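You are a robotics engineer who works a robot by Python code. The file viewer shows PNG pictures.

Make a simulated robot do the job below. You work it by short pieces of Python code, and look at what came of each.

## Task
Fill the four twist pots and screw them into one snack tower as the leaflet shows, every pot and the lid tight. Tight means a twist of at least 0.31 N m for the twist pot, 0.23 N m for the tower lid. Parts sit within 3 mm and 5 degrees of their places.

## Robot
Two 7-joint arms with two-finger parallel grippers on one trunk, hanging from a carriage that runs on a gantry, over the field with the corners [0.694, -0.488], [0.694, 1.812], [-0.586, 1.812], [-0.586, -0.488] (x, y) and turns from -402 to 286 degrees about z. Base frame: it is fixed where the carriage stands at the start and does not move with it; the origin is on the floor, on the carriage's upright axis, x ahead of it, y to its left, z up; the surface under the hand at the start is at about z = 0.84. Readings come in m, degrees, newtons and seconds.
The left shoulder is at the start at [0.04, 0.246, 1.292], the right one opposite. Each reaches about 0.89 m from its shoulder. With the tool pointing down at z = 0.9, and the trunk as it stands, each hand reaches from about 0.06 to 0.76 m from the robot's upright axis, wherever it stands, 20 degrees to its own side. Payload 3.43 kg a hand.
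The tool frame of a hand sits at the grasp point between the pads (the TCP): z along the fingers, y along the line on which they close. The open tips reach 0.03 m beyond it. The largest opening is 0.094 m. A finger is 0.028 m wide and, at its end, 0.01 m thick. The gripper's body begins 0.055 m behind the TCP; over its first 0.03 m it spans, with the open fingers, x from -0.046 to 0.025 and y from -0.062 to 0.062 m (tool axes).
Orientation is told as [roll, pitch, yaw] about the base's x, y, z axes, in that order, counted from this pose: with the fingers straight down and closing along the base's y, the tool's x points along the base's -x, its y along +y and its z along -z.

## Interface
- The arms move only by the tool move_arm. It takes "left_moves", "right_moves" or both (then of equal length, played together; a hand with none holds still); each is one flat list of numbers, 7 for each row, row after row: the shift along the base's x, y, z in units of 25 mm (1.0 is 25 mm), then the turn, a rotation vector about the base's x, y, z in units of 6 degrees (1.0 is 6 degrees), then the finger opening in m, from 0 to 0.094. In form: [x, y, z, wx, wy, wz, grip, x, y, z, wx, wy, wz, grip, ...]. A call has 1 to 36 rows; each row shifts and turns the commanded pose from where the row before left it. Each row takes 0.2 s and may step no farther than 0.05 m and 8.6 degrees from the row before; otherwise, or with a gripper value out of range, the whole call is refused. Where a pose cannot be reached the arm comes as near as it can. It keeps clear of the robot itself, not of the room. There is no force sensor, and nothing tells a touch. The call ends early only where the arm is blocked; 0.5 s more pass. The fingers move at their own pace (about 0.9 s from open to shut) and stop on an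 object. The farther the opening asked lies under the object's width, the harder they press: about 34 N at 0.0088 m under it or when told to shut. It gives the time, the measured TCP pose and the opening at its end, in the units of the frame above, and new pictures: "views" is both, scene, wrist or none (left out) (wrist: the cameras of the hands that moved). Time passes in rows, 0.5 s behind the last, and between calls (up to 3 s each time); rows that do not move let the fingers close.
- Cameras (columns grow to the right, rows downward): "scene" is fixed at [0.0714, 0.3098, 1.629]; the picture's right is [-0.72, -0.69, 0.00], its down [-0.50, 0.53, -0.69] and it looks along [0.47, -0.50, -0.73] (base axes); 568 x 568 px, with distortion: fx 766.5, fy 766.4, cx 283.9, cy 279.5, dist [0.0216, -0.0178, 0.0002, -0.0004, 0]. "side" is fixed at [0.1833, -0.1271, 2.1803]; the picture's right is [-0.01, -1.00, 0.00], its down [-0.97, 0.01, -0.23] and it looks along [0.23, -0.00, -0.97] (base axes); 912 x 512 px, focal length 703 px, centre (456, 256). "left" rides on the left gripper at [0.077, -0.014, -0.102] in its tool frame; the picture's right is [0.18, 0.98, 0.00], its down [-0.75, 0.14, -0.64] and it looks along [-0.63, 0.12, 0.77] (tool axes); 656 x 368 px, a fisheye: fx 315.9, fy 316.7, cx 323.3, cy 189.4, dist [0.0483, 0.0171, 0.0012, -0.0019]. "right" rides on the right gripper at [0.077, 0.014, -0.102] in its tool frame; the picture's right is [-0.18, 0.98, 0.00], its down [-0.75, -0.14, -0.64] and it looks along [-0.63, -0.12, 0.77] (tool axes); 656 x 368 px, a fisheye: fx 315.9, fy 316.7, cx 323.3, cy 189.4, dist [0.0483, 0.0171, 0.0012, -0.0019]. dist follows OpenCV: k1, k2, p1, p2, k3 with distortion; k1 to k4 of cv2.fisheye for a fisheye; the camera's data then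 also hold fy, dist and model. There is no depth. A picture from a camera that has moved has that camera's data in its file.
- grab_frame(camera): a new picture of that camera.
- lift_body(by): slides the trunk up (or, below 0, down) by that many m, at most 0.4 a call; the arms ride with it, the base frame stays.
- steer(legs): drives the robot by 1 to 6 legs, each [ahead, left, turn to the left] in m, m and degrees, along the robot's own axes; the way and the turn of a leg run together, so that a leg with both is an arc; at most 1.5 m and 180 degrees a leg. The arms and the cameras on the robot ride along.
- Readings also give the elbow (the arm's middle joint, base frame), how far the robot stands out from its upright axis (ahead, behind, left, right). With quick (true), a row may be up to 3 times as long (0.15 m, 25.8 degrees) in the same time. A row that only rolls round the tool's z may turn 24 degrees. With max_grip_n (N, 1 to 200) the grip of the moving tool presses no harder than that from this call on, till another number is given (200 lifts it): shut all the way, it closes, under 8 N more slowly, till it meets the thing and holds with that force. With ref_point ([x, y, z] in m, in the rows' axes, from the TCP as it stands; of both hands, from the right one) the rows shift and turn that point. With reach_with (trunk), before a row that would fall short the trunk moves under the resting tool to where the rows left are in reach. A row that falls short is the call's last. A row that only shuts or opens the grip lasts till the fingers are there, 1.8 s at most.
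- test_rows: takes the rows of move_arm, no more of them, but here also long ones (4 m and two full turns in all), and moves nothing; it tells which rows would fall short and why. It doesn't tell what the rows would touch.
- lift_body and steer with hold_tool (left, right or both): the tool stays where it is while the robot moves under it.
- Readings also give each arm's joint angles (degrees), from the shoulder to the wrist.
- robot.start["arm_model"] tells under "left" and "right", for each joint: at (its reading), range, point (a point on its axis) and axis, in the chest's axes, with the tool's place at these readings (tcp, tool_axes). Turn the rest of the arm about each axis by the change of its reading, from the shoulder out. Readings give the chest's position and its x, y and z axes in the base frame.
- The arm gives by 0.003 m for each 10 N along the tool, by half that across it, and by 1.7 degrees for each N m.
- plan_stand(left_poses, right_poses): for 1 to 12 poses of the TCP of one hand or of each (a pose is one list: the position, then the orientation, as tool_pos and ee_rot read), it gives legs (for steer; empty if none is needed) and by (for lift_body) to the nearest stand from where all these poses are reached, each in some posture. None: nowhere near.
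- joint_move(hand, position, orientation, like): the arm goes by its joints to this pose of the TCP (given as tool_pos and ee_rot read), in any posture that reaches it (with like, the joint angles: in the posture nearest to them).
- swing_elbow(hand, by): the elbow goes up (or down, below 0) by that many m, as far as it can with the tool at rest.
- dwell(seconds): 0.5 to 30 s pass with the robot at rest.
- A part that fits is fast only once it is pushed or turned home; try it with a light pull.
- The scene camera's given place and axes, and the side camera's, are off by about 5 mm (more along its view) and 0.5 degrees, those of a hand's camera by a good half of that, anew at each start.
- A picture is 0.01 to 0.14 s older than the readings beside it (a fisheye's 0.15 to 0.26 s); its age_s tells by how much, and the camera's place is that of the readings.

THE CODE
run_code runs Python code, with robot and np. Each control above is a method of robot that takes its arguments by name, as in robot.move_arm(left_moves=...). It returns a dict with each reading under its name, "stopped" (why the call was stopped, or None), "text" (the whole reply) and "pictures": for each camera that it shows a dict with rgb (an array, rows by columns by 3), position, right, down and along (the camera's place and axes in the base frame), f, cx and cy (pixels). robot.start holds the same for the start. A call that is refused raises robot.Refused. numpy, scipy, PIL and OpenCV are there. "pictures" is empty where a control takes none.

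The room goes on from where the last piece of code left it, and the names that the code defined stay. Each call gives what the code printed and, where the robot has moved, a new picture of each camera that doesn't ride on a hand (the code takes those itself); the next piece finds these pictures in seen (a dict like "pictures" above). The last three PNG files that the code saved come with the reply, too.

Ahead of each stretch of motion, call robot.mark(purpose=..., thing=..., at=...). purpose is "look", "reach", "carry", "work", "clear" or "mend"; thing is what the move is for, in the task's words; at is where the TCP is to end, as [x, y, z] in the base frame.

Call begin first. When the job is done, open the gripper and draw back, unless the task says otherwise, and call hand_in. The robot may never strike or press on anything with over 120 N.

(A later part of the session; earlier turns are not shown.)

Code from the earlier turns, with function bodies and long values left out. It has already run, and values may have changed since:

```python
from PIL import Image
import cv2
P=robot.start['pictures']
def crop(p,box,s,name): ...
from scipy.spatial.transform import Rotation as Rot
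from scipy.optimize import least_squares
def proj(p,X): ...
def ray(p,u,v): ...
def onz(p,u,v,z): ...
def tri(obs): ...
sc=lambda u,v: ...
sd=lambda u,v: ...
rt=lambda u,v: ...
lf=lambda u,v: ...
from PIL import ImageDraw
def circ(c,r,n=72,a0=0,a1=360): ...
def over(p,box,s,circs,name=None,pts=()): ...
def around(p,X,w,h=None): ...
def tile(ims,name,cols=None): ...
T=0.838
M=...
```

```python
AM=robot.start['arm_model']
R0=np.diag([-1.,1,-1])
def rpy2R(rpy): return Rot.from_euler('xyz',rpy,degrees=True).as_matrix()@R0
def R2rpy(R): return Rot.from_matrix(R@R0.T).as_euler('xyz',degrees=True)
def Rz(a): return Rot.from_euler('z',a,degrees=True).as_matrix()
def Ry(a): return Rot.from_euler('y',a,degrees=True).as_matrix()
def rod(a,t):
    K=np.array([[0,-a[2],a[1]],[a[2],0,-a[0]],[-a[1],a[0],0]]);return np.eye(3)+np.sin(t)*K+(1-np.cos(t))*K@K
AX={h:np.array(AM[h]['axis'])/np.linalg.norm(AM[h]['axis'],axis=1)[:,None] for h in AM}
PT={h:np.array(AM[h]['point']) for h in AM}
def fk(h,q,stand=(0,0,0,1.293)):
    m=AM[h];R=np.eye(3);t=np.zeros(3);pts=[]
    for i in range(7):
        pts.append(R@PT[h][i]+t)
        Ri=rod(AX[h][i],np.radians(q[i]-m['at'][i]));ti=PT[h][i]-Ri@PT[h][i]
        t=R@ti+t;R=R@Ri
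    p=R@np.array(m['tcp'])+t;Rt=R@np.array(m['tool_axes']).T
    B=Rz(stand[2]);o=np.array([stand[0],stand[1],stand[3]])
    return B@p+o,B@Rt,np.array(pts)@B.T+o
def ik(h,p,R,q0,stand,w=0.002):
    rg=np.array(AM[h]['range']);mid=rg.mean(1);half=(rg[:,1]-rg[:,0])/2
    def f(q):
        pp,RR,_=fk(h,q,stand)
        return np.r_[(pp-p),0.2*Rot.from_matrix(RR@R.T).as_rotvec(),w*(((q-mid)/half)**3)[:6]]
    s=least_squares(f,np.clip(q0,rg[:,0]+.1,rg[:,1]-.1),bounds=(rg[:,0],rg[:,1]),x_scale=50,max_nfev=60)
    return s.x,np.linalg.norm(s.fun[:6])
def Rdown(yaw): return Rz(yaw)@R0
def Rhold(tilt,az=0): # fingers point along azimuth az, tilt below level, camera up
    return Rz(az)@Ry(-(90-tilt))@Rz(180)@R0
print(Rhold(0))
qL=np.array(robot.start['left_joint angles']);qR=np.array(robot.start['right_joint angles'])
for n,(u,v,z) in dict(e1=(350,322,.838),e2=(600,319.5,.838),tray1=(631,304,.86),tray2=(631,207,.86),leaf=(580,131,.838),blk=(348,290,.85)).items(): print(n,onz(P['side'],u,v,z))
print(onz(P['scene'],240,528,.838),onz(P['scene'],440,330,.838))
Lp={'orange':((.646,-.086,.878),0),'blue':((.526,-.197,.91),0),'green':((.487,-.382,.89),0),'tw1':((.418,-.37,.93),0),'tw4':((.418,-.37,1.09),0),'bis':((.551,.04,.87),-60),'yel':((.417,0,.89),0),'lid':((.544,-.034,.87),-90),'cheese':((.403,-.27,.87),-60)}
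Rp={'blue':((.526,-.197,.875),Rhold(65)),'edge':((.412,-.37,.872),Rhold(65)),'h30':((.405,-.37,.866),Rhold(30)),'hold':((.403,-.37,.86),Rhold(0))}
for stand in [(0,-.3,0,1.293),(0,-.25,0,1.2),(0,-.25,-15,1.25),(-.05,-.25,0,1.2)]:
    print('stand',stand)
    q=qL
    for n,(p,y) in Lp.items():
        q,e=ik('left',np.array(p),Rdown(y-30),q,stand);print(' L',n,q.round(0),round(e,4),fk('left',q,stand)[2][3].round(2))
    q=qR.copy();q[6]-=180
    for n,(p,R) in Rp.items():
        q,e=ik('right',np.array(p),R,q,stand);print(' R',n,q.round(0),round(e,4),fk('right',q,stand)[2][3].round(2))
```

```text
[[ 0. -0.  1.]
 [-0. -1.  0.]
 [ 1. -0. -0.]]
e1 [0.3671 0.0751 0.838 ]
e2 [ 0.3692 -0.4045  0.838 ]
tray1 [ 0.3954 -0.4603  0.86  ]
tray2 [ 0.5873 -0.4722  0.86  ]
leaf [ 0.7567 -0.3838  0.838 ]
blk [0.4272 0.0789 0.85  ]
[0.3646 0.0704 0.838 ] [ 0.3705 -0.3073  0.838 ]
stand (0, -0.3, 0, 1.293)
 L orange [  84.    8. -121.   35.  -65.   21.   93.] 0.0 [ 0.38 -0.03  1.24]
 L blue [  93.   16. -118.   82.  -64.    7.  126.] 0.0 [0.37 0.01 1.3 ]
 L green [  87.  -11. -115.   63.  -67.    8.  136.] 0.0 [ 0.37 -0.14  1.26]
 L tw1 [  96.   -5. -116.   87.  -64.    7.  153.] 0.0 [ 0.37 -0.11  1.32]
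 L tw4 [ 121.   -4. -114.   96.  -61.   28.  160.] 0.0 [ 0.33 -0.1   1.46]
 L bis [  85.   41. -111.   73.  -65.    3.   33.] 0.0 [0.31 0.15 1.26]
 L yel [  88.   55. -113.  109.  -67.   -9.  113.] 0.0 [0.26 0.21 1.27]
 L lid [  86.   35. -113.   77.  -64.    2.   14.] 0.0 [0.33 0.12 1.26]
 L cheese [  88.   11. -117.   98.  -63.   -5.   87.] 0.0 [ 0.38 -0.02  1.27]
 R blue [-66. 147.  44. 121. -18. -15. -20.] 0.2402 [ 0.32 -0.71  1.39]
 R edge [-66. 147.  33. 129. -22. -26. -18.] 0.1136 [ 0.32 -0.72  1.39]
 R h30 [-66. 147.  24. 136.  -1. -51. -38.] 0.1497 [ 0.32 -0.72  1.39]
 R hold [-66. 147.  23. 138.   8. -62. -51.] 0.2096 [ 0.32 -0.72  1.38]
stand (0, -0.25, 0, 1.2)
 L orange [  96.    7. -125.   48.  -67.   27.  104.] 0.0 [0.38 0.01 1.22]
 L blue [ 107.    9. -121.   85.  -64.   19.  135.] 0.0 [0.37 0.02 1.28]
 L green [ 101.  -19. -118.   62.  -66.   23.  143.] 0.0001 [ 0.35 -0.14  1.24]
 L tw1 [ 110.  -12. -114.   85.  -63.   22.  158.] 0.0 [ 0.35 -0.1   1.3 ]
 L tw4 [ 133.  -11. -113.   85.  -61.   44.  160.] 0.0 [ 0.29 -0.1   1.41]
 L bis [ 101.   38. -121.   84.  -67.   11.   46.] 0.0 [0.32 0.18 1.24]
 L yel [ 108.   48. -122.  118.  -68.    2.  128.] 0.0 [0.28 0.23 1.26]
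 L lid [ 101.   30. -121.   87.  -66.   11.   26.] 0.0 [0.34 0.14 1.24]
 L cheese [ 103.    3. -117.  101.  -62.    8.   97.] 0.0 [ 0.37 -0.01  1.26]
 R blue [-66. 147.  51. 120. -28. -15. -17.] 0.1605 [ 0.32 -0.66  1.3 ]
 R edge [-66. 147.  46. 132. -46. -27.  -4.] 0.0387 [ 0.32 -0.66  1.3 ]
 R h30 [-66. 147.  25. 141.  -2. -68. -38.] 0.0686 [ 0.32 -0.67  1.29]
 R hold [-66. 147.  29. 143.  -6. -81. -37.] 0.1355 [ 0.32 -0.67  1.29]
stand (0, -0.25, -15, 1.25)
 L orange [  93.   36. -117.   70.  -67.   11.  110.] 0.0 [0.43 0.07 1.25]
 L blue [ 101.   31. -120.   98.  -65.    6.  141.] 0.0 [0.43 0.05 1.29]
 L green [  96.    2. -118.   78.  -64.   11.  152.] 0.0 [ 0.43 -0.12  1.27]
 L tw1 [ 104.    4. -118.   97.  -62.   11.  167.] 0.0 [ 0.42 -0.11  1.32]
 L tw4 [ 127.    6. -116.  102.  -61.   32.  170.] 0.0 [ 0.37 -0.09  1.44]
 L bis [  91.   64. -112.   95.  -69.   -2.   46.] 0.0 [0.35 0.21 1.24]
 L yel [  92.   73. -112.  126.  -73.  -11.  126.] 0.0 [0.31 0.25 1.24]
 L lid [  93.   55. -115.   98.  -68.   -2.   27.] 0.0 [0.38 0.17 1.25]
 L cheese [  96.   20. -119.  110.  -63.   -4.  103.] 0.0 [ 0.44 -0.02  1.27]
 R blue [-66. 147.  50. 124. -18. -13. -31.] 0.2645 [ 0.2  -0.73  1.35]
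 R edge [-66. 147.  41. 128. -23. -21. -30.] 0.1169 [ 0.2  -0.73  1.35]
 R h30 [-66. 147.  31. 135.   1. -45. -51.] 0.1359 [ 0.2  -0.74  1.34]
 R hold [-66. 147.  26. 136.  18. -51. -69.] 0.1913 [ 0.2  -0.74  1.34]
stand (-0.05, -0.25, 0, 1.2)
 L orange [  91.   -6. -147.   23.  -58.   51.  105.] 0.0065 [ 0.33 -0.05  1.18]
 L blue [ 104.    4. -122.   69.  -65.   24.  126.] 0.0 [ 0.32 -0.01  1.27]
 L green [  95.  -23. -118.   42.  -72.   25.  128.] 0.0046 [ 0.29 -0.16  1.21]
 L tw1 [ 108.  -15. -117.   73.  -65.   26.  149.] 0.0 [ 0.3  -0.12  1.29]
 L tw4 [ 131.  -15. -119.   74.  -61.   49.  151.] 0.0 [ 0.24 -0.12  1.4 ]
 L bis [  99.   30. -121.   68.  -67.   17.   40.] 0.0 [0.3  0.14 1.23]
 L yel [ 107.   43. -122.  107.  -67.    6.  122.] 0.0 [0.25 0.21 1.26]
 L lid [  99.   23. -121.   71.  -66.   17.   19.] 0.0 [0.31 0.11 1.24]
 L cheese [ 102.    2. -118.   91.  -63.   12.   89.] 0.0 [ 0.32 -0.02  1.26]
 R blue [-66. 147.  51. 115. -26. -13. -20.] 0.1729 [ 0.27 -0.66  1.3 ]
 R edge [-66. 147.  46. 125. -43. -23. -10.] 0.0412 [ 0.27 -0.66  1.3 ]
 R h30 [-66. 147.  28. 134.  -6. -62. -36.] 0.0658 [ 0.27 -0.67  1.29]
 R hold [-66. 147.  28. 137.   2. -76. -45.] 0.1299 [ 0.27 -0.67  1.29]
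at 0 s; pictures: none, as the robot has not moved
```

```python
print('wall',onz(P['side'],700,350,0),onz(P['side'],712,420,0.08),onz(P['side'],823,318,.838),onz(P['side'],797,50,.838),onz(P['scene'],308,12,.838),onz(P['scene'],520,440,0),onz(P['scene'],568,478,0))
rng=np.random.default_rng(0)
def multi(h,p,R,stand,n=12):
    rg=np.array(AM[h]['range']);out=[]
    for i in range(n):
        q,e=ik(h,np.array(p),R,rng.uniform(rg[:,0],rg[:,1]),stand)
        if e<.001 and not any(np.abs(q-o).max()<25 for o in out): out.append(q)
    return out
for stand in [(0,-.25,0,1.293),(0,-.2,-15,1.25),(-.05,-.2,-15,1.2),(0,-.25,0,1.2)]:
    print(stand)
    for n,(p,R) in Rp.items():
        for q in multi('right',p,R,stand): print(' R',n,q.round(0),fk('right',q,stand)[2][3].round(2))
```

```text
wall [ 0.3888 -0.8814  0.    ] [ 0.1785 -0.8715  0.08  ] [ 0.3696 -0.8328  0.838 ] [ 0.9365 -0.8484  0.838 ] [ 1.0825 -0.8278  0.838 ] [ 0.3432 -0.8105  0.    ] [ 0.2075 -0.7991  0.    ]
(0, -0.25, 0, 1.293)
 R blue [  30.   -1.  -45.   82.  -34.  -85. -101.] [ 0.23 -0.47  1.01]
 R blue [ 24. -11. -50.  77.  59. -81. 172.] [ 0.19 -0.41  1.  ]
 R blue [  75.    1. -102.   75.  -67.  -35.  -19.] [ 0.37 -0.47  1.2 ]
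 R edge [   2.   22.  -43.  120.   29.  -88. -161.] [ 0.07 -0.6   0.97]
 R edge [  80.   29. -114.  117.  -65.  -45.   -7.] [ 0.34 -0.64  1.23]
 R h30 [-22.  10. -36. 118.  41. -30. 172.] [-0.06 -0.54  0.97]
 R h30 [   2.   30.  -69.  116.   66.  -41. -172.] [ 0.06 -0.64  0.99]
 R h30 [  74.   21. -130.  117.  -54.  -93.    0.] [ 0.35 -0.6   1.19]
 R hold [-31.  -3. -20. 103.  16.  19. 172.] [-0.11 -0.47  0.99]
 R hold [ -19.   15.  -44.  100.   47.   11. -172.] [-0.05 -0.56  0.97]
(0, -0.2, -15, 1.25)
 R blue [  79.   -8. -100.   72.  -67.  -30.  -29.] [ 0.31 -0.46  1.18]
 R blue [ 27. -17. -53.  76.  49. -85. 172.] [ 0.16 -0.37  0.98]
 R edge [  86.   24. -111.  114.  -62.  -36.  -20.] [ 0.26 -0.64  1.22]
 R edge [ 10.  12. -46. 115.  42. -94. 172.] [ 0.04 -0.52  0.92]
 R h30 [-16.   9. -36. 120.  26. -40. 172.] [-0.1  -0.47  0.92]
 R h30 [  97.   -0. -147.  120.  -41.  -77.    7.] [ 0.31 -0.52  1.27]
 R h30 [  25.   36.  -85.  119.   53.  -52. -157.] [ 0.05 -0.65  0.99]
 R h30 [   1.   27.  -57.  120.   41.  -46. -172.] [-0.04 -0.58  0.94]
 R hold [  -8.   23.  -53.  106.   41.    1. -170.] [-0.08 -0.55  0.93]
 R hold [-26.   1. -23. 108.   6.   7. 172.] [-0.14 -0.41  0.93]
(-0.05, -0.2, -15, 1.2)
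 R blue [ 35. -22. -47.  68.  44. -86. 172.] [ 0.15 -0.35  0.96]
 R blue [  39.  -16.  -38.   70.  -35.  -87. -118.] [ 0.17 -0.39  0.97]
 R blue [ 85. -12. -99.  61. -67. -21. -34.] [ 0.26 -0.43  1.17]
 R edge [  19.    7.  -43.  111.   38. -100.  172.] [ 0.05 -0.5   0.89]
 R edge [  95.   21. -111.  108.  -61.  -25.  -21.] [ 0.22 -0.62  1.22]
 R edge [  14.    2.  -33.  112.   11.  -99. -172.] [ 0.03 -0.47  0.88]
 R h30 [ -4.   8. -38. 119.  29. -51. 172.] [-0.08 -0.48  0.86]
 R h30 [  82.   31. -127.  120.   15.  -70.  -81.] [ 0.17 -0.67  1.14]
 R h30 [  16.   28.  -61.  119.   38.  -57. -163.] [-0.01 -0.6   0.9 ]
 R hold [  -0.   21.  -53.  108.   39.   -9. -171.] [-0.08 -0.55  0.88]
 R hold [  86.    1. -143.  106.  -58. -108.   19.] [ 0.25 -0.52  1.15]
 R hold [-18.  -0. -25. 110.   9.  -3. 172.] [-0.15 -0.42  0.87]
(0, -0.25, 0, 1.2)
 R blue [  31.   -3.  -50.   93.   19.  -99. -148.] [ 0.23 -0.46  0.92]
 R blue [  97.   -2. -113.   86.  -66.  -16.   -2.] [ 0.38 -0.46  1.23]
 R edge [ 104.   24. -122.  127.  -65.  -30.    9.] [ 0.35 -0.61  1.26]
 R h30 [  66.   39. -105.  132.  -51.  -95.  -28.] [ 0.3  -0.68  1.08]
 R h30 [-17.   9. -42. 132.  57. -41. 155.] [-0.04 -0.53  0.87]
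 R hold [-29.   9. -33. 120.  33.   4. 172.] [-0.1  -0.53  0.89]
at 0 s; pictures: none, as the robot has not moved
```

```python
import time
def margin(h,q):
    rg=np.array(AM[h]['range']);return np.minimum(q-rg[:,0],rg[:,1]-q)[:6].min()
Rp={'blue':((.526,-.197,.875),Rhold(75)),'edge':((.412,-.37,.872),Rhold(75)),'h30':((.405,-.37,.866),Rhold(35)),'hold':((.403,-.37,.86),Rhold(6))}
res=[];t0=time.time()
for sx in(-.12,-.06,0):
  for sy in(-.3,-.22,-.14):
    for hd in(-30,-15,0):
      for cz in(1.15,1.22,1.293):
        stand=(sx,sy,hd,cz);mm={};q=qL
        for n in('orange','green','tw1','tw4','bis','yel'):
            q,e=ik('left',np.array(Lp[n][0]),Rdown(-60),q,stand);mm['L'+n]=margin('left',q)-e*2000
        q=np.array([90,0,-105,75,-65,-20,-20.])
        for n,(p,R) in Rp.items():
            q,e=ik('right',np.array(p),R,q,stand);mm['R'+n]=margin('right',q)-e*2000
        res.append((min(mm.values()),stand,{k:round(v) for k,v in mm.items()},q.round(0)))
res.sort(key=lambda r:-r[0])
for r in res[:12]: print(r)
print(time.time()-t0)
```

```text
(np.float64(7.248733288666924), (0, -0.22, -15, 1.293), {'Lorange': 19, 'Lgreen': 18, 'Ltw1': 21, 'Ltw4': 23, 'Lbis': 18, 'Lyel': 15, 'Rblue': 7, 'Redge': 22, 'Rh30': 13, 'Rhold': 39}, array([  -4.,   21.,  -59.,  100.,   45.,   -3., -167.]))
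(np.float64(6.12624291738831), (0, -0.22, -15, 1.15), {'Lorange': 15, 'Lgreen': 20, 'Ltw1': 23, 'Ltw4': 22, 'Lbis': 10, 'Lyel': 6, 'Rblue': 7, 'Redge': 22, 'Rh30': 12, 'Rhold': 6}, array([  87.,   12., -131.,  124.,  -55., -109.,   -0.]))
(np.float64(4.895528055868784), (0, -0.22, -15, 1.22), {'Lorange': 17, 'Lgreen': 19, 'Ltw1': 22, 'Ltw4': 23, 'Lbis': 14, 'Lyel': 10, 'Rblue': 7, 'Redge': 22, 'Rh30': 20, 'Rhold': 5}, array([  81.,    5., -139.,  112.,  -56., -110.,   10.]))
(np.float64(4.411169724549151), (0, -0.14, -15, 1.15), {'Lorange': 17, 'Lgreen': 4, 'Ltw1': 10, 'Ltw4': 8, 'Lbis': 14, 'Lyel': 13, 'Rblue': 19, 'Redge': 21, 'Rh30': 9, 'Rhold': 17}, array([   2.,   40.,  -58.,  127.,   46.,  -24., -167.]))
(np.float64(3.402159463966125), (0, -0.14, -15, 1.22), {'Lorange': 18, 'Lgreen': 3, 'Ltw1': 10, 'Ltw4': 10, 'Lbis': 16, 'Lyel': 15, 'Rblue': 19, 'Redge': 22, 'Rh30': 17, 'Rhold': 28}, array([   0.,   38.,  -60.,  116.,   46.,  -14., -161.]))
(np.float64(0.8676979052505616), (0, -0.14, -30, 1.293), {'Lorange': 19, 'Lgreen': 19, 'Ltw1': 21, 'Ltw4': 22, 'Lbis': 17, 'Lyel': 14, 'Rblue': 1, 'Redge': 16, 'Rh30': 36, 'Rhold': 47}, array([   5.,   24.,  -61.,   95.,   29.,   -3., -159.]))
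(np.float64(0.852554247696241), (-0.06, -0.22, -15, 1.293), {'Lorange': 19, 'Lgreen': 14, 'Ltw1': 20, 'Ltw4': 21, 'Lbis': 19, 'Lyel': 16, 'Rblue': 1, 'Redge': 20, 'Rh30': 39, 'Rhold': 39}, array([   2.,   16.,  -56.,   92.,   40.,   -5., -165.]))
(np.float64(0.17966080685328284), (0, -0.14, -30, 1.15), {'Lorange': 13, 'Lgreen': 20, 'Ltw1': 22, 'Ltw4': 21, 'Lbis': 2, 'Lyel': 0, 'Rblue': 0, 'Redge': 24, 'Rh30': 20, 'Rhold': 25}, array([  16.,   32.,  -67.,  119.,   34.,  -26., -160.]))
(np.float64(0.07648128523852607), (0, -0.14, -30, 1.22), {'Lorange': 15, 'Lgreen': 20, 'Ltw1': 21, 'Ltw4': 21, 'Lbis': 9, 'Lyel': 6, 'Rblue': 0, 'Redge': 23, 'Rh30': 26, 'Rhold': 36}, array([  12.,   30.,  -67.,  108.,   33.,  -15., -159.]))
(np.float64(-0.17888324318061893), (0, -0.3, 0, 1.293), {'Lorange': 19, 'Lgreen': 12, 'Ltw1': 18, 'Ltw4': 19, 'Lbis': 19, 'Lyel': 17, 'Rblue': 12, 'Redge': 20, 'Rh30': 26, 'Rhold': 0}, array([  69.,    5., -141.,  102.,  -34., -115.,   -6.]))
(np.float64(-0.20566449061588732), (0, -0.14, -15, 1.293), {'Lorange': 18, 'Lgreen': 0, 'Ltw1': 9, 'Ltw4': 10, 'Lbis': 19, 'Lyel': 17, 'Rblue': 19, 'Redge': 23, 'Rh30': 28, 'Rhold': 41}, array([  -5.,   31.,  -54.,  103.,   40.,   -3., -159.]))
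(np.float64(-1.1086568487965678), (-0.06, -0.22, -15, 1.22), {'Lorange': 16, 'Lgreen': 17, 'Ltw1': 21, 'Ltw4': 21, 'Lbis': 15, 'Lyel': 12, 'Rblue': -1, 'Redge': 10, 'Rh30': 29, 'Rhold': 38}, array([   2.,   19.,  -56.,  106.,   40.,  -15., -171.]))
122.32018303871155
at 0 s; pictures: none, as the robot has not moved
```

```python
def fk_w(h,q,stand): return fk(h,q,stand)
def ikfix(h,p,R,q0,stand,j,val):
    idx=[i for i in range(7) if i!=j]
    def f(x):
        q=np.array(q0,float);q[idx]=x;q[j]=val
        pp,RR,_=fk(h,q,stand);return np.r_[pp-p,0.2*Rot.from_matrix(RR@R.T).as_rotvec()]
    s=least_squares(f,np.array(q0,float)[idx],method='lm',max_nfev=300);q=np.array(q0,float);q[idx]=s.x;q[j]=val
    return q,np.linalg.norm(s.fun)
for stand in [(0,-.2,-15,1.25),(-.03,-.15,-25,1.25)]:
  print(stand)
  for n,p,R in [('hold',(.403,-.37,.86),Rhold(5,10)),('edge40',(.405,-.37,.87),Rhold(40,15)),('blue40',(.518,-.205,.87),Rhold(40,40))]:
    q=np.array([0,20,-55,100,40,-20,-165.])
    for v in(-20,-35,-50,-65,-80,-95,-110,-125):
        q,e=ikfix('right',np.array(p),R,q,stand,2,v)
        print(n,q.round(0),round(e,4),fk('right',q,stand)[2][3].round(2))
```

```text
(0, -0.2, -15, 1.25)
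hold [ -24.    7.  -20.  111.   -4.   -2. -183.] 0.0 [-0.14 -0.45  0.93]
hold [ -17.   20.  -35.  111.   14.   -2. -173.] 0.0 [-0.12 -0.53  0.93]
hold [  -7.   30.  -50.  110.   28.   -5. -165.] 0.0 [-0.08 -0.58  0.94]
hold [   3.   35.  -65.  110.   40.   -8. -159.] 0.0 [-0.04 -0.62  0.96]
hold [  15.   38.  -80.  109.   50.  -11. -154.] 0.0 [ 0.   -0.65  0.98]
hold [  26.   39.  -95.  107.   59.  -16. -149.] 0.0 [ 0.04 -0.66  0.99]
hold [  37.   37. -110.  106.   68.  -21. -145.] 0.0 [ 0.09 -0.66  1.01]
hold [  48.   33. -125.  105.   78.  -27. -141.] 0.0 [ 0.14 -0.66  1.03]
edge40 [ -13.    8.  -20.  123.  -15.  -57. -171.] 0.0 [-0.08 -0.47  0.92]
edge40 [  -2.   27.  -35.  123.  -12.  -55. -149.] 0.0 [-0.05 -0.58  0.94]
edge40 [  11.   38.  -50.  123.   -8.  -54. -135.] 0.0 [-0.   -0.65  0.98]
edge40 [  24.   44.  -65.  123.   -5.  -53. -124.] 0.0 [ 0.03 -0.69  1.01]
edge40 [  37.   47.  -80.  123.   -2.  -53. -115.] 0.0 [ 0.07 -0.71  1.05]
edge40 [  51.   47.  -95.  123.    0.  -53. -107.] 0.0 [ 0.1  -0.72  1.09]
edge40 [  64.   45. -110.  123.    3.  -53.  -98.] 0.0 [ 0.14 -0.72  1.13]
edge40 [  78.   40. -125.  123.    6.  -53.  -88.] 0.0 [ 0.18 -0.71  1.17]
blue40 [   7.  -15.  -20.   92.  -31.  -58. -184.] 0.0 [ 0.07 -0.37  0.93]
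blue40 [  17.   -0.  -35.   92.  -36.  -50. -157.] 0.0 [ 0.1  -0.46  0.93]
blue40 [  28.    9.  -50.   92.  -35.  -43. -139.] 0.0 [ 0.14 -0.52  0.96]
blue40 [  40.   15.  -65.   92.  -31.  -37. -125.] 0.0 [ 0.18 -0.57  1.  ]
blue40 [  52.   18.  -80.   93.  -26.  -33. -112.] 0.0 [ 0.21 -0.59  1.05]
blue40 [  63.   18.  -95.   93.  -21.  -30. -100.] 0.0 [ 0.24 -0.6   1.1 ]
blue40 [  75.   15. -110.   93.  -14.  -27.  -88.] 0.0 [ 0.27 -0.59  1.15]
blue40 [  86.    9. -125.   94.   -6.  -25.  -75.] 0.0 [ 0.29 -0.56  1.21]
(-0.03, -0.15, -25, 1.25)
hold [ -11.    6.  -20.  102.  -14.   -4. -179.] 0.0 [-0.14 -0.39  0.91]
hold [  -5.   18.  -35.  102.    1.   -3. -168.] 0.0 [-0.14 -0.47  0.92]
hold [   4.   27.  -50.  102.   15.   -4. -159.] 0.0 [-0.12 -0.53  0.94]
hold [  14.   32.  -65.  101.   26.   -6. -151.] 0.0 [-0.09 -0.57  0.96]
hold [  24.   35.  -80.  101.   36.   -9. -144.] 0.0 [-0.05 -0.6   0.98]
hold [  35.   36.  -95.  100.   44.  -13. -138.] 0.0 [-0.02 -0.62  1.01]
hold [  46.   34. -110.   98.   53.  -18. -132.] 0.0 [ 0.02 -0.63  1.03]
hold [  56.   30. -125.   97.   62.  -24. -126.] 0.0 [ 0.06 -0.63  1.06]
edge40 [   1.    7.  -20.  110.  -35.  -54. -158.] 0.0 [-0.08 -0.43  0.91]
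edge40 [  11.   22.  -35.  111.  -31.  -49. -140.] 0.0 [-0.06 -0.53  0.94]
edge40 [  22.   31.  -50.  111.  -27.  -46. -127.] 0.0 [-0.04 -0.59  0.98]
edge40 [  34.   37.  -65.  111.  -22.  -43. -117.] 0.0 [-0.02 -0.63  1.02]
edge40 [  47.   40.  -80.  111.  -18.  -41. -108.] 0.0 [ 0.01 -0.65  1.06]
edge40 [  59.   40.  -95.  112.  -13.  -40. -100.] 0.0 [ 0.04 -0.67  1.1 ]
edge40 [  72.   37. -110.  112.   -8.  -39.  -91.] 0.0 [ 0.07 -0.67  1.15]
edge40 [  84.   32. -125.  112.   -2.  -39.  -82.] 0.0 [ 0.1  -0.66  1.2 ]
blue40 [  18.  -17.  -20.   77.  -41.  -54. -181.] 0.0 [ 0.06 -0.34  0.95]
blue40 [  26.   -6.  -35.   77.  -43.  -44. -160.] 0.0 [ 0.08 -0.41  0.96]
blue40 [  36.    1.  -50.   77.  -41.  -35. -144.] 0.0 [ 0.1  -0.47  0.99]
blue40 [  45.    6.  -65.   78.  -37.  -27. -130.] 0.0 [ 0.13 -0.51  1.02]
blue40 [  55.    9.  -80.   79.  -31.  -21. -117.] 0.0 [ 0.15 -0.53  1.06]
blue40 [  66.    9.  -95.   80.  -24.  -17. -105.] 0.0 [ 0.17 -0.54  1.11]
blue40 [  76.    7. -110.   80.  -15.  -13.  -92.] 0.0 [ 0.19 -0.54  1.16]
blue40 [  86.    2. -125.   81.   -6.  -11.  -79.] 0.0 [ 0.21 -0.52  1.21]
at 0 s; pictures: none, as the robot has not moved
```

```python
pR=np.array(robot.start['right_tool_pos']);pL=np.array(robot.start['left_tool_pos'])
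def T2B(p,R,X): return np.array(p)+np.atleast_2d(X)@R.T
pts=[]
for sy in(-1,1):
    for z in(.03,0,-.055):
        for x in(-.014,.014):
            for y in(.047,.057): pts.append((x,sy*y,z))
    for x in(-.046,.025): pts.append((x,sy*.062,-.055))
pts.append((.077,.014,-.102))
im1=over(P['scene'],(380,0,568,180),6,[],'a.png',pts=T2B(pR,R0,pts))
im2=over(P['right'],(100,70,560,280),3,[],'b.png',pts=T2B(pR,R0,pts[:-1]))
im3=over(P['left'],(70,70,560,280),3,[],'c.png',pts=T2B(pL,R0,pts[:-1]))
```

```text
at 0 s; pictures: a.png, b.png, c.png
```

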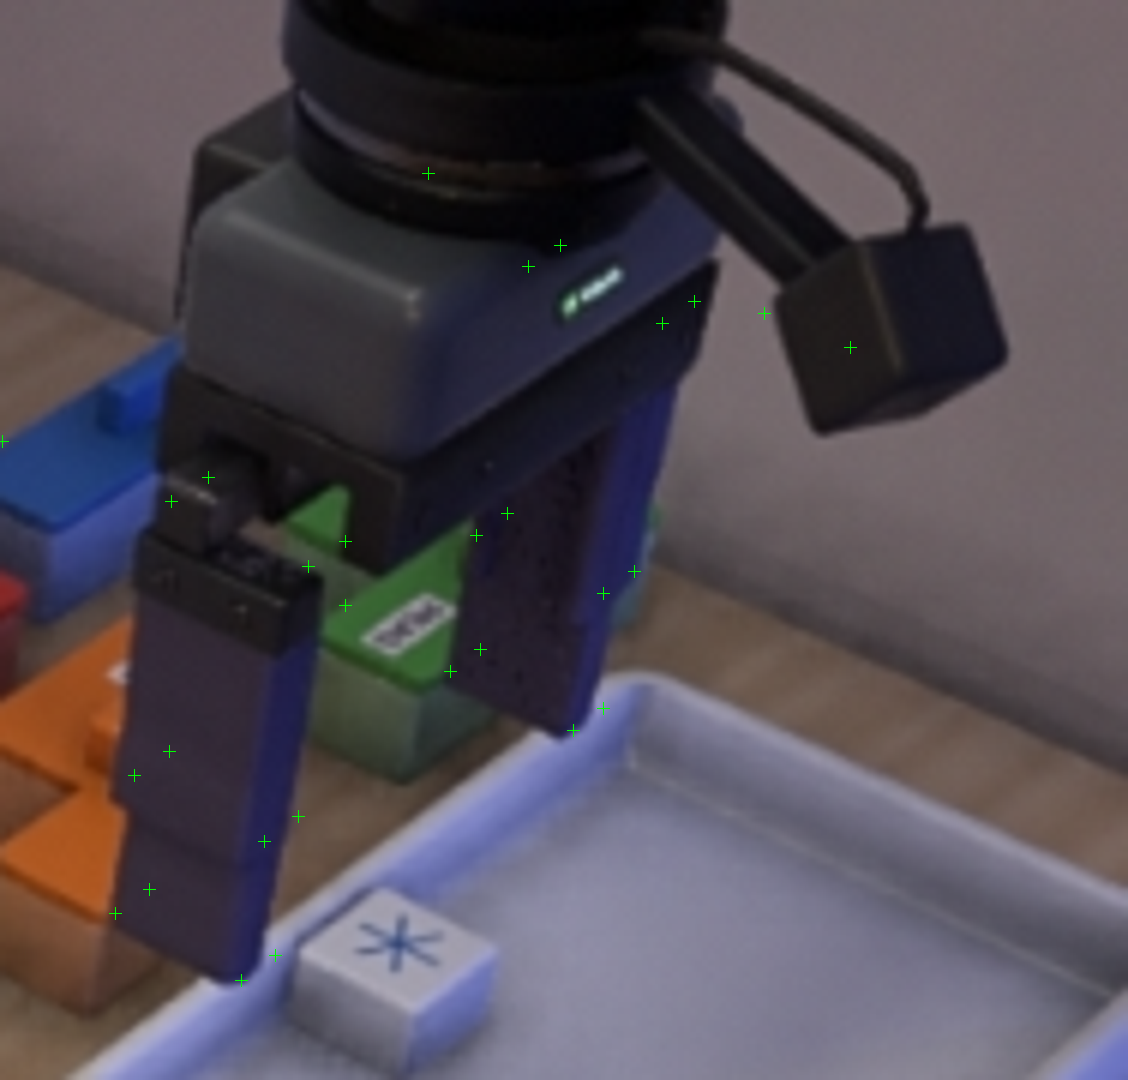

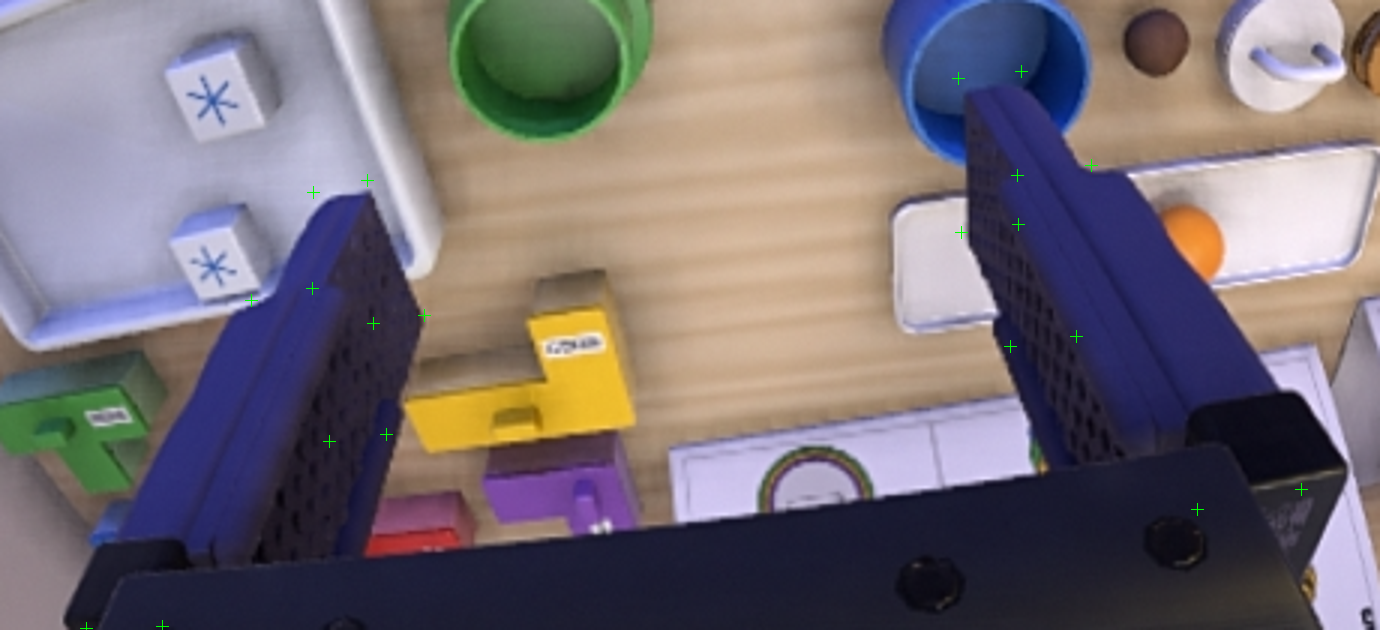

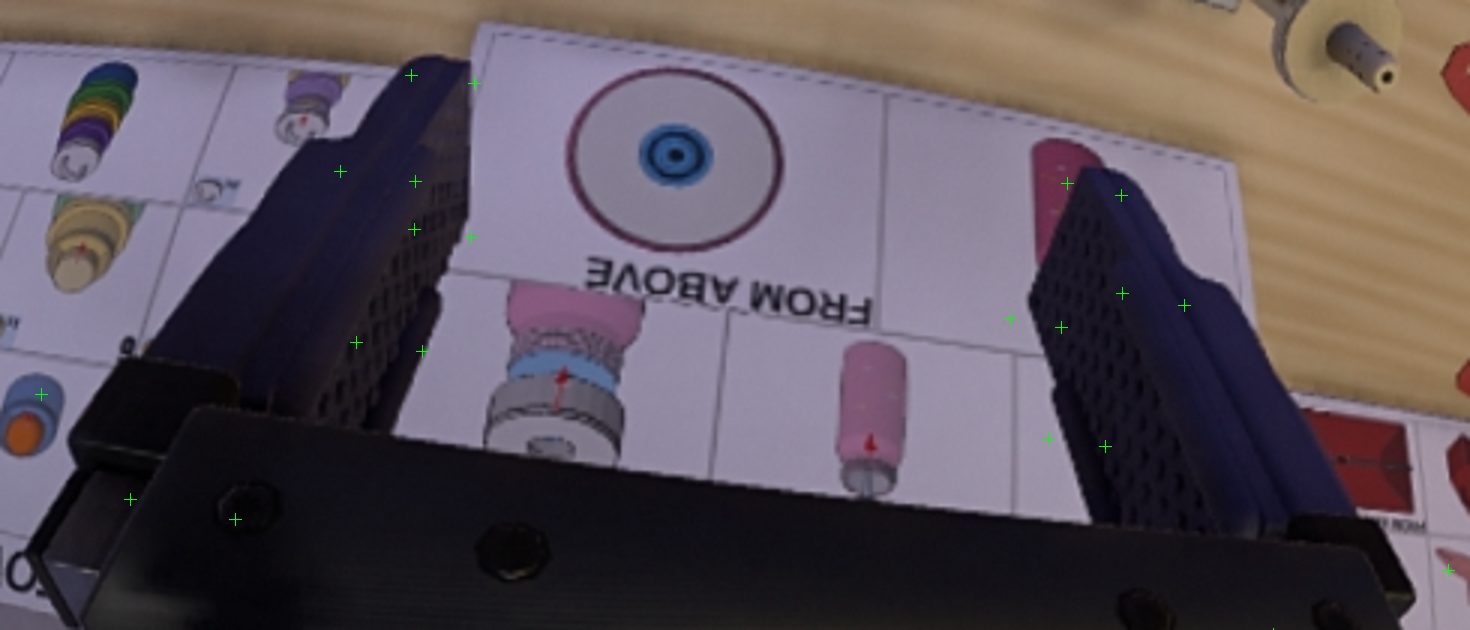

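```python
S=(0,-.16,-26,1.293)
q=qL
for n,p,y in [('orange',(.646,-.086,.888),-60),('blue',(.526,-.197,.922),-50),('green',(.487,-.382,.894),-40),('wait',(.5,-.05,1.05),-40),('tw1',(.418,-.37,.94),-40),('tw4',(.418,-.37,1.09),-40),('bis',(.551,.04,.877),-90),('yel',(.417,0,.89),-40),('pur',(.397,-.183,.897),-40),('lid',(.544,-.034,.87),-40),('cheese',(.403,-.27,.877),-60),('choc',(.532,-.107,.88),-60)]:
    q,e=ik('left',np.array(p),Rdown(y),q,S);print(' L',n,q.round(0),round(e,4),round(margin('left',q)),fk('left',q,S)[2][3].round(2))
for n,p,R in [('wait',(.30,-.50,.96),Rhold(40,20)),('wait2',(.33,-.53,.98),Rhold(40,25)),('pre',(.48,-.24,.93),Rhold(45,35)),('blue',(.518,-.205,.87),Rhold(45,35)),('edge',(.405,-.37,.87),Rhold(45,5)),('hold',(.403,-.37,.86),Rhold(5,5))]:
    q=np.array([20,20,-55,100,0,-40,-135.])
    for v in(-35,-50,-65,-80):
        q,e=ikfix('right',np.array(p),R,q,S,2,v)
        print(n,q.round(0),round(e,4),fk('right',q,S)[2][3].round(2))
```

```text
L orange [  88.   43. -113.   75.  -66.    4.   90.] 0.0 18 [0.48 0.11 1.27]
 L blue [  96.   33. -118.   97.  -65.    2.  129.] 0.0 19 [0.48 0.06 1.31]
 L green [  89.    2. -116.   67.  -65.    9.  144.] 0.0 19 [ 0.44 -0.12  1.27]
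 L wait [ 123.   59. -127.  123.  -75.   10.  135.] 0.0 9 [0.42 0.22 1.38]
 L tw1 [  98.    4. -118.   88.  -63.    9.  160.] 0.0 21 [ 0.44 -0.11  1.33]
 L tw4 [ 120.    4. -118.   95.  -62.   28.  166.] 0.0 22 [ 0.41 -0.09  1.45]
 L bis [  79.   70. -103.  102.  -67.   -9.   57.] 0.0 17 [0.41 0.26 1.26]
 L yel [  78.   72. -106.  128.  -70.  -20.  130.] 0.0 14 [0.4  0.27 1.26]
 L pur [  92.   33. -119.  118.  -64.  -11.  158.] 0.0 20 [0.48 0.06 1.29]
 L lid [  82.   59. -109.  101.  -66.   -9.  117.] 0.0 18 [0.44 0.2  1.26]
 L cheese [  90.   18. -118.  103.  -63.   -6.  139.] 0.0 21 [ 0.48 -0.03  1.28]
 L choc [  87.   48. -113.  101.  -65.   -6.  108.] 0.0 19 [0.47 0.14 1.27]
wait [  10.   65.  -35.  130.  -33.  -24. -115.] 0.0 [-0.16 -0.69  1.14]
wait [  22.   70.  -50.  130.  -26.  -23. -113.] 0.0 [-0.14 -0.71  1.17]
wait [  34.   72.  -65.  130.  -21.  -22. -111.] 0.0 [-0.13 -0.72  1.19]
wait [  47.   73.  -80.  130.  -17.  -22. -110.] 0.0 [-0.12 -0.72  1.21]
wait2 [  20.   63.  -35.  123.  -42.  -14. -115.] 0.0 [-0.13 -0.7   1.14]
wait2 [  31.   68.  -50.  123.  -35.  -13. -112.] 0.0 [-0.12 -0.71  1.18]
wait2 [  43.   71.  -65.  124.  -29.  -12. -110.] 0.0 [-0.12 -0.72  1.2 ]
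wait2 [  56.   72.  -80.  124.  -25.  -11. -108.] 0.0 [-0.11 -0.73  1.22]
pre [  20.   -1.  -35.   95.  -52.  -56. -146.] 0.0 [ 0.06 -0.44  0.98]
pre [  31.    8.  -50.   95.  -50.  -47. -129.] 0.0 [ 0.09 -0.51  1.01]
pre [  43.   14.  -65.   96.  -45.  -39. -116.] 0.0 [ 0.12 -0.55  1.06]
pre [  55.   17.  -80.   96.  -38.  -34. -105.] 0.0 [ 0.15 -0.58  1.11]
blue [  17.  -10.  -35.   79.  -31.  -52. -171.] 0.0 [ 0.07 -0.38  0.98]
blue [  28.   -1.  -50.   79.  -35.  -44. -149.] 0.0 [ 0.1  -0.45  1.  ]
blue [  39.    4.  -65.   79.  -34.  -37. -132.] 0.0 [ 0.13 -0.5   1.04]
blue [  50.    7.  -80.   79.  -30.  -31. -117.] 0.0 [ 0.16 -0.52  1.08]
edge [  -1.   13.  -35.  111.   -7.  -58. -164.] 0.0 [-0.08 -0.46  0.96]
edge [  12.   26.  -50.  111.  -10.  -56. -140.] 0.0 [-0.05 -0.55  0.99]
edge [  26.   32.  -65.  111.  -12.  -55. -123.] 0.0 [-0.01 -0.6   1.03]
edge [  39.   36.  -80.  111.  -12.  -54. -109.] 0.0 [ 0.02 -0.64  1.07]
hold [ -11.   14.  -35.   98.    6.    3. -174.] 0.0 [-0.13 -0.44  0.96]
hold [  -3.   22.  -50.   98.   20.    1. -165.] 0.0 [-0.11 -0.5   0.97]
hold [   7.   28.  -65.   97.   32.   -2. -156.] 0.0 [-0.08 -0.54  0.98]
hold [  17.   31.  -80.   96.   42.   -6. -149.] 0.0 [-0.05 -0.57  1.  ]
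at 0 s; pictures: none, as the robot has not moved
```

```python
LOG={}
def snap(cam,n=3):
    ims=[]
    for i in range(n):
        r=robot.grab_frame(camera=cam);p=dict(r['pictures'][cam]);ims.append(p['rgb'].astype(float))
    p['avg']=np.mean(ims,0);p['rgb']=p['avg'].round().astype(np.uint8);p['cam']=cam
    p['rd']={k:v for k,v in r.items() if k not in('pictures','text')}
    return p
for c in('scene','side','left','right'): LOG[c+'0']=snap(c,4)
print(LOG['left0']['rd'])
W=np.array([.29,-.47,1.0]);RW=Rhold(45,25)
qw,e=ikfix('right',W,RW,np.array([20,50,-55,125,-20,-30,-120.]),S,2,-55);print(qw.round(),e,fk('right',qw,S)[2][3])
p0=Rz(26)@(W-[0,-.16,0]);print(p0,R2rpy(Rz(26)@RW))
robot.mark(purpose='reach',thing='blue twist pot',at=[float(v) for v in p0])
r=robot.joint_move(hand='right',position=p0.tolist(),orientation=R2rpy(Rz(26)@RW).tolist(),like=qw.tolist())
print(r['text'])
```

```text
{'stopped': None, 'taken': ''}
[  37.   69.  -55.  136.  -42.  -24. -100.] 2.7318920737519836e-16 [-0.1149 -0.7192  1.1868]
[ 0.3965 -0.1515  1.    ] [   0.   45. -129.]
time: 5.5
left_tool_pos: [0.6115, 0.194, 1.1996]
left_ee_rot: [-0.1, 0.0, 0.0]
left_opening: 0.0938
left_joint angles: [121.6, 13.7, -124.9, 60.7, -83.5, 39.2, 129.7]
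left_elbow: [0.3373, 0.3014, 1.4535]
right_tool_pos: [0.3962, -0.1513, 0.9998]
right_ee_rot: [-0.2, 44.9, -129.2]
right_opening: 0.0942
right_joint angles: [34.0, 68.1, -51.8, 136.3, -43.6, -24.1, -99.7]
right_elbow: [0.14, -0.5506, 1.1858]
trunk travel left (down, up): [-0.525, 0.256]
robot x, y, heading: [0.0011, -0.0001, 0.1]
stands out: [0.666, 0.094, 0.386, 0.627]
chest position: [-0.0003, -0.0003, 1.2925]
chest axes: [[1.0, 0.0, 0.0], [0.0, 1.0, 0.0], [0.0, 0.0, 1.0]]
at 5 s; pictures: scene, side
```

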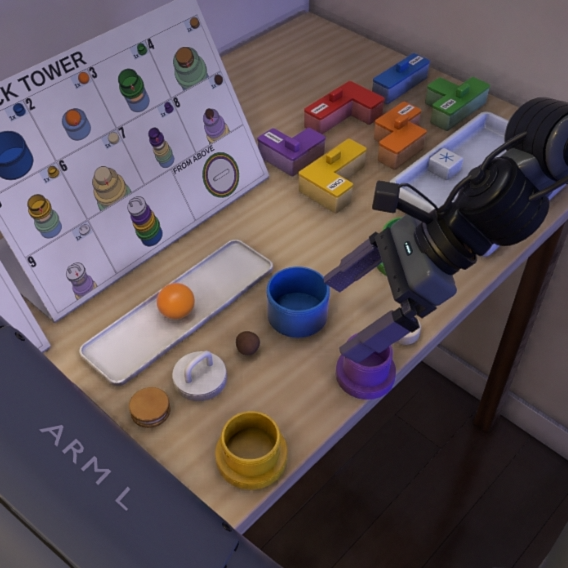

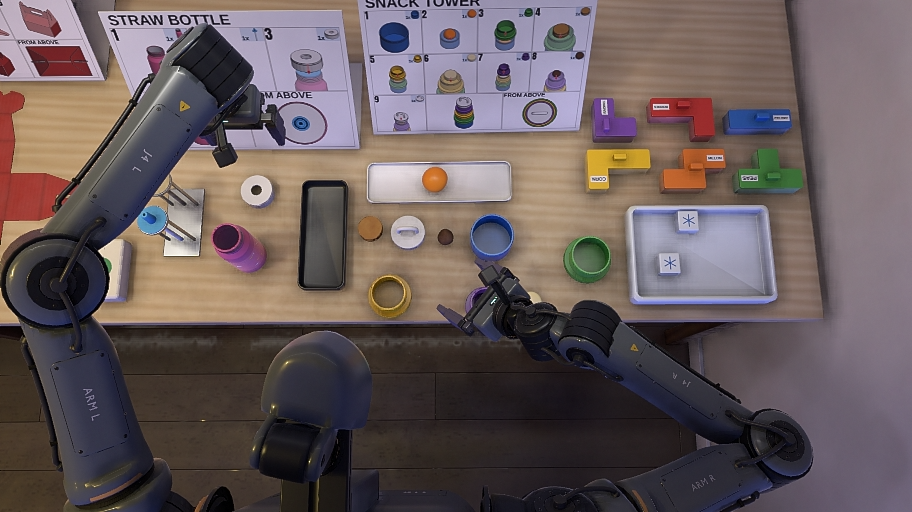

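```python
RD={k:v for k,v in robot.start.items() if k not in('pictures','text','arm_model')}
for c in('scene','side','left','right'): LOG[c+'0']['rd']=RD
def upd(r):
    global RD
    RD={k:v for k,v in r.items() if k not in('pictures','text')}
def snap(cam,n=3):
    ims=[]
    for i in range(n):
        r=robot.grab_frame(camera=cam);p=dict(r['pictures'][cam]);ims.append(p['rgb'].astype(float))
    p['avg']=np.mean(ims,0);p['rgb']=p['avg'].round().astype(np.uint8);p['cam']=cam;p['rd']=RD
    return p
upd(r)
for c in('scene','side','right'): LOG[c+'1']=snap(c,4)
crop(LOG['right1'],(0,0,656,368),2,'a.png')
robot.mark(purpose='reach',thing='mandarin',at=[.646,-.086,.888])
r=robot.steer(legs=[[0.036,-0.157,-26]]);upd(r);print(r['text'])
for c in('scene','side','right','left'): LOG[c+'2']=snap(c,4)
crop(LOG['right2'],(0,0,656,368),2,'b.png');crop(LOG['left2'],(0,0,656,368),2,'c.png')
```

```text
time: 7.5
left_tool_pos: [0.6356, -0.2494, 1.1986]
left_ee_rot: [-0.1, 0.1, -25.7]
left_opening: 0.0938
left_joint angles: [121.6, 13.7, -124.9, 60.7, -83.5, 39.2, 129.7]
left_elbow: [0.4352, -0.0333, 1.4575]
right_tool_pos: [0.2917, -0.4681, 0.9999]
right_ee_rot: [-0.3, 44.9, -155.1]
right_opening: 0.0942
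right_joint angles: [34.0, 68.1, -51.8, 136.3, -43.5, -24.1, -99.8]
right_elbow: [-0.1145, -0.7198, 1.1794]
trunk travel left (down, up): [-0.527, 0.254]
robot x, y, heading: [-0.002, -0.1628, -25.6]
stands out: [0.666, 0.094, 0.386, 0.627]
chest position: [-0.0002, -0.159, 1.294]
chest axes: [[0.9009, -0.434, 0.0], [0.434, 0.9009, -0.0001], [0.0, 0.0001, 1.0]]
at 8 s; pictures: scene, side, a.png, b.png, c.png
```

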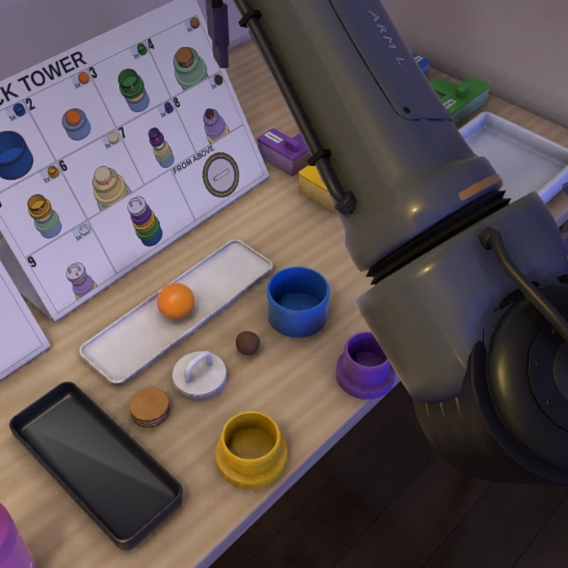

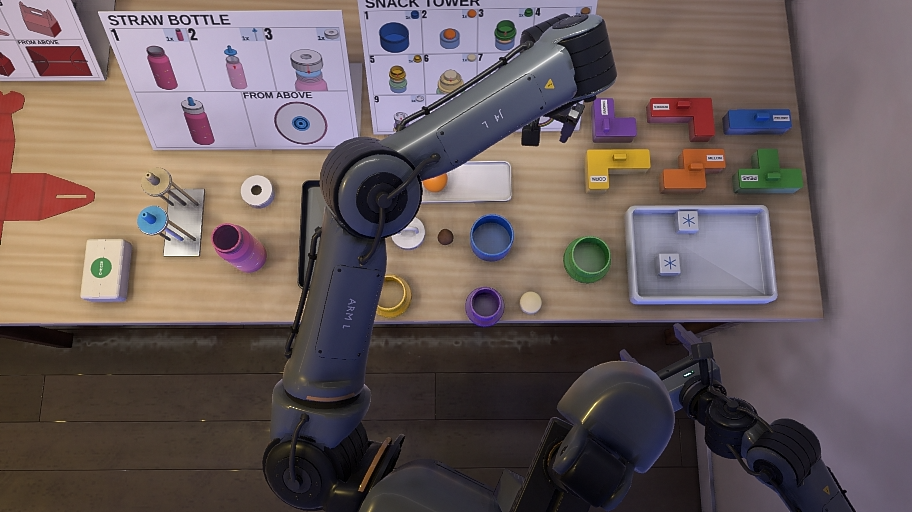

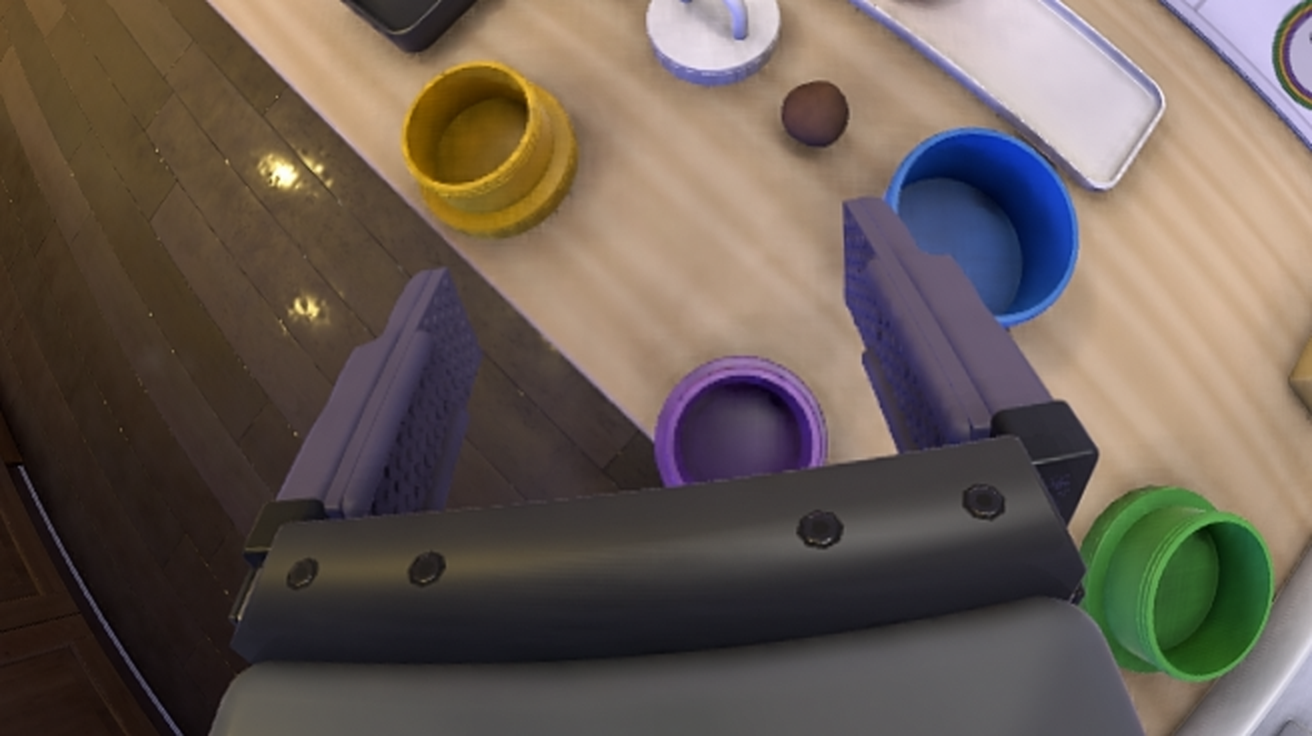

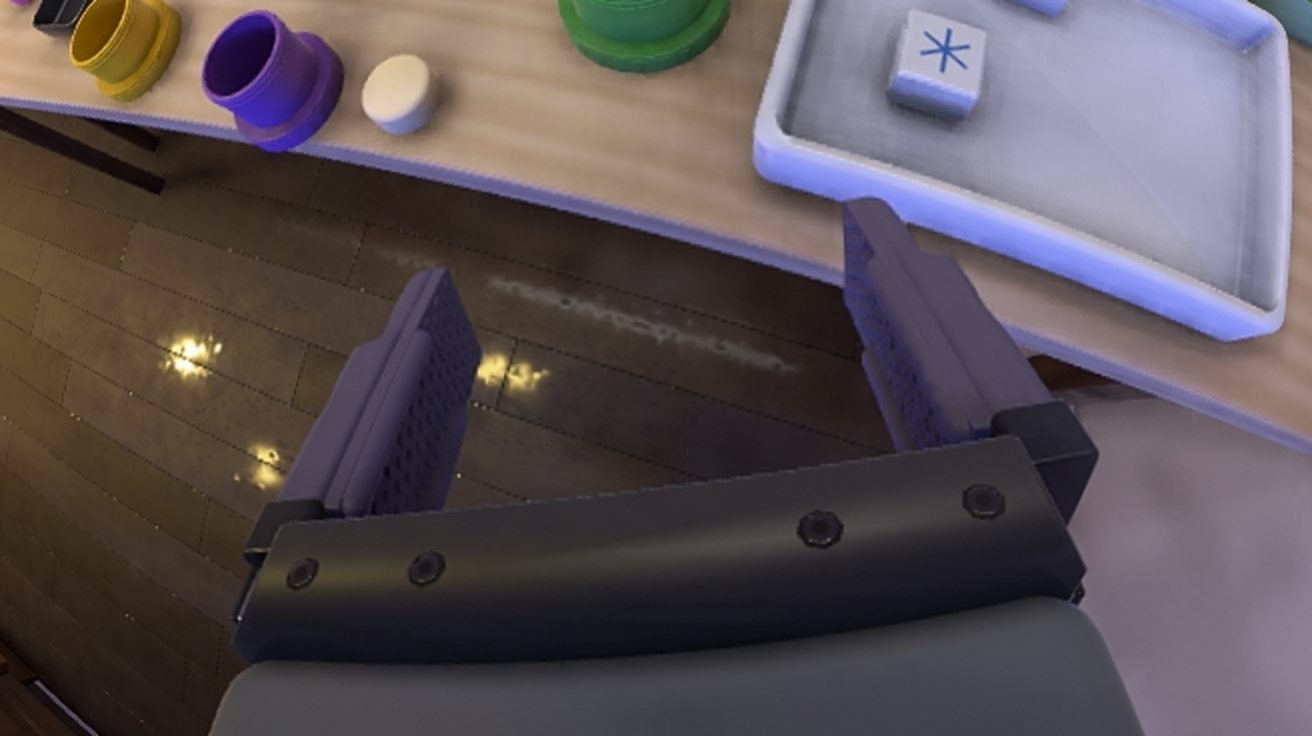

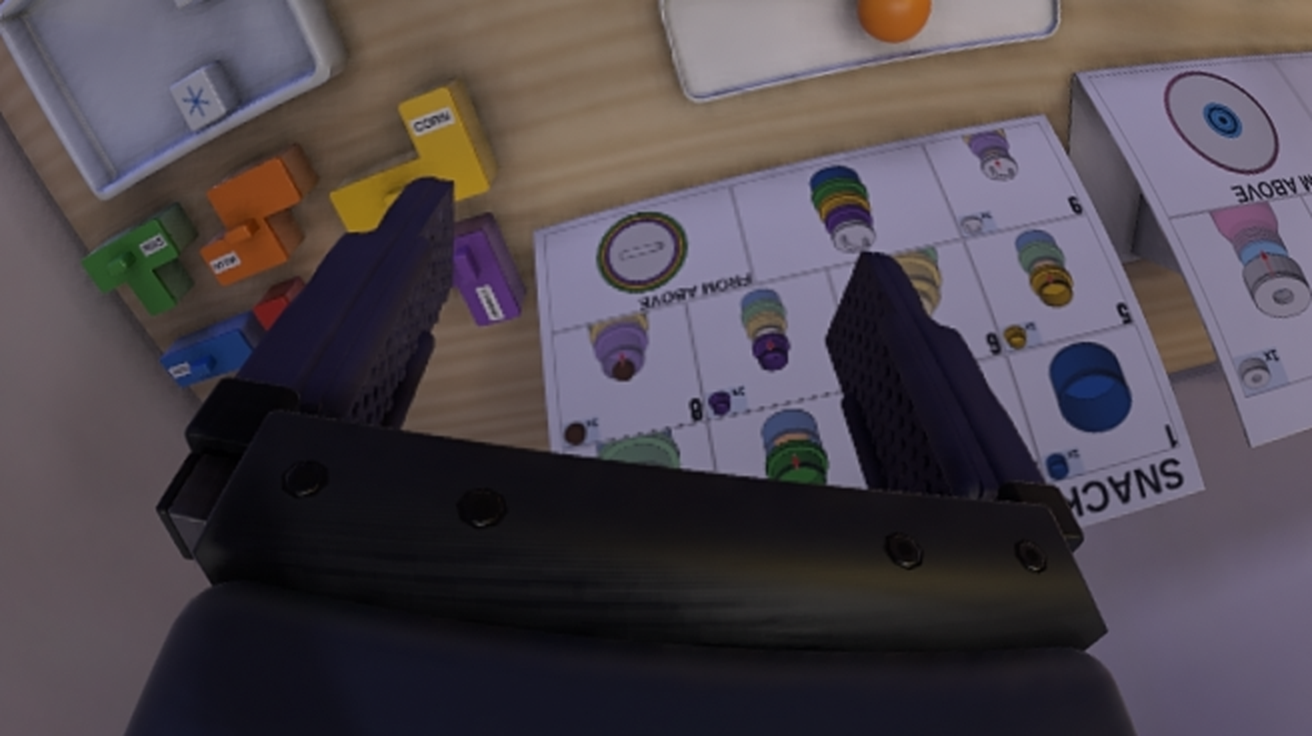

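```python
def toolpose(p):
    h=p['cam'];return np.array(p['rd'][h+'_tool_pos']),rpy2R(p['rd'][h+'_ee_rot'])
# nominal hand-eye from given data
for k in('left0','left2','right0','right1','right2'):
    p=LOG[k];t,R=toolpose(p);print(k,R.T@(p['position']-t),R.T@p['right'],R.T@p['along'])
def cropg(p,box,s):
    a=p['avg'];a=255*(a/255)**0.6
    im=Image.fromarray(a.astype(np.uint8)).crop(box).resize(((box[2]-box[0])*s,(box[3]-box[1])*s),Image.BICUBIC);d=ImageDraw.Draw(im)
    for u in range(-(-box[0]//10)*10,box[2],10): x=(u-box[0]+.5)*s;d.line([x,0,x,8],fill=(255,255,0));d.text((x+2,8),str(u),fill=(255,255,0))
    for v in range(-(-box[1]//10)*10,box[3],10): y=(v-box[1]+.5)*s;d.line([0,y,8,y],fill=(255,255,0));d.text((10,y-4),str(v),fill=(255,255,0))
    return im
tile([cropg(LOG['left0'],(160,80,250,210),7),cropg(LOG['left0'],(400,115,490,245),7)],'a.png')
tile([cropg(LOG['right0'],(165,125,255,255),7),cropg(LOG['right1'],(405,90,495,220),7)],'b.png')
```

```text
left0 [ 0.0762 -0.0149 -0.1005] [ 0.1837  0.983  -0.0017] [-0.6312  0.1192  0.7664]
left2 [ 0.0751 -0.0163 -0.101 ] [ 0.1823  0.9832 -0.001 ] [-0.6324  0.1181  0.7656]
right0 [ 0.0759  0.0147 -0.1013] [-0.1859  0.9826  0.0005] [-0.631  -0.1198  0.7664]
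right1 [ 0.0793  0.0128 -0.1017] [-0.1845  0.9828  0.0004] [-0.6306 -0.1188  0.7669]
right2 [ 0.0777  0.0149 -0.1021] [-0.1839  0.9829 -0.0004] [-0.6313 -0.1179  0.7665]
at 8 s; pictures: a.png, b.png
```

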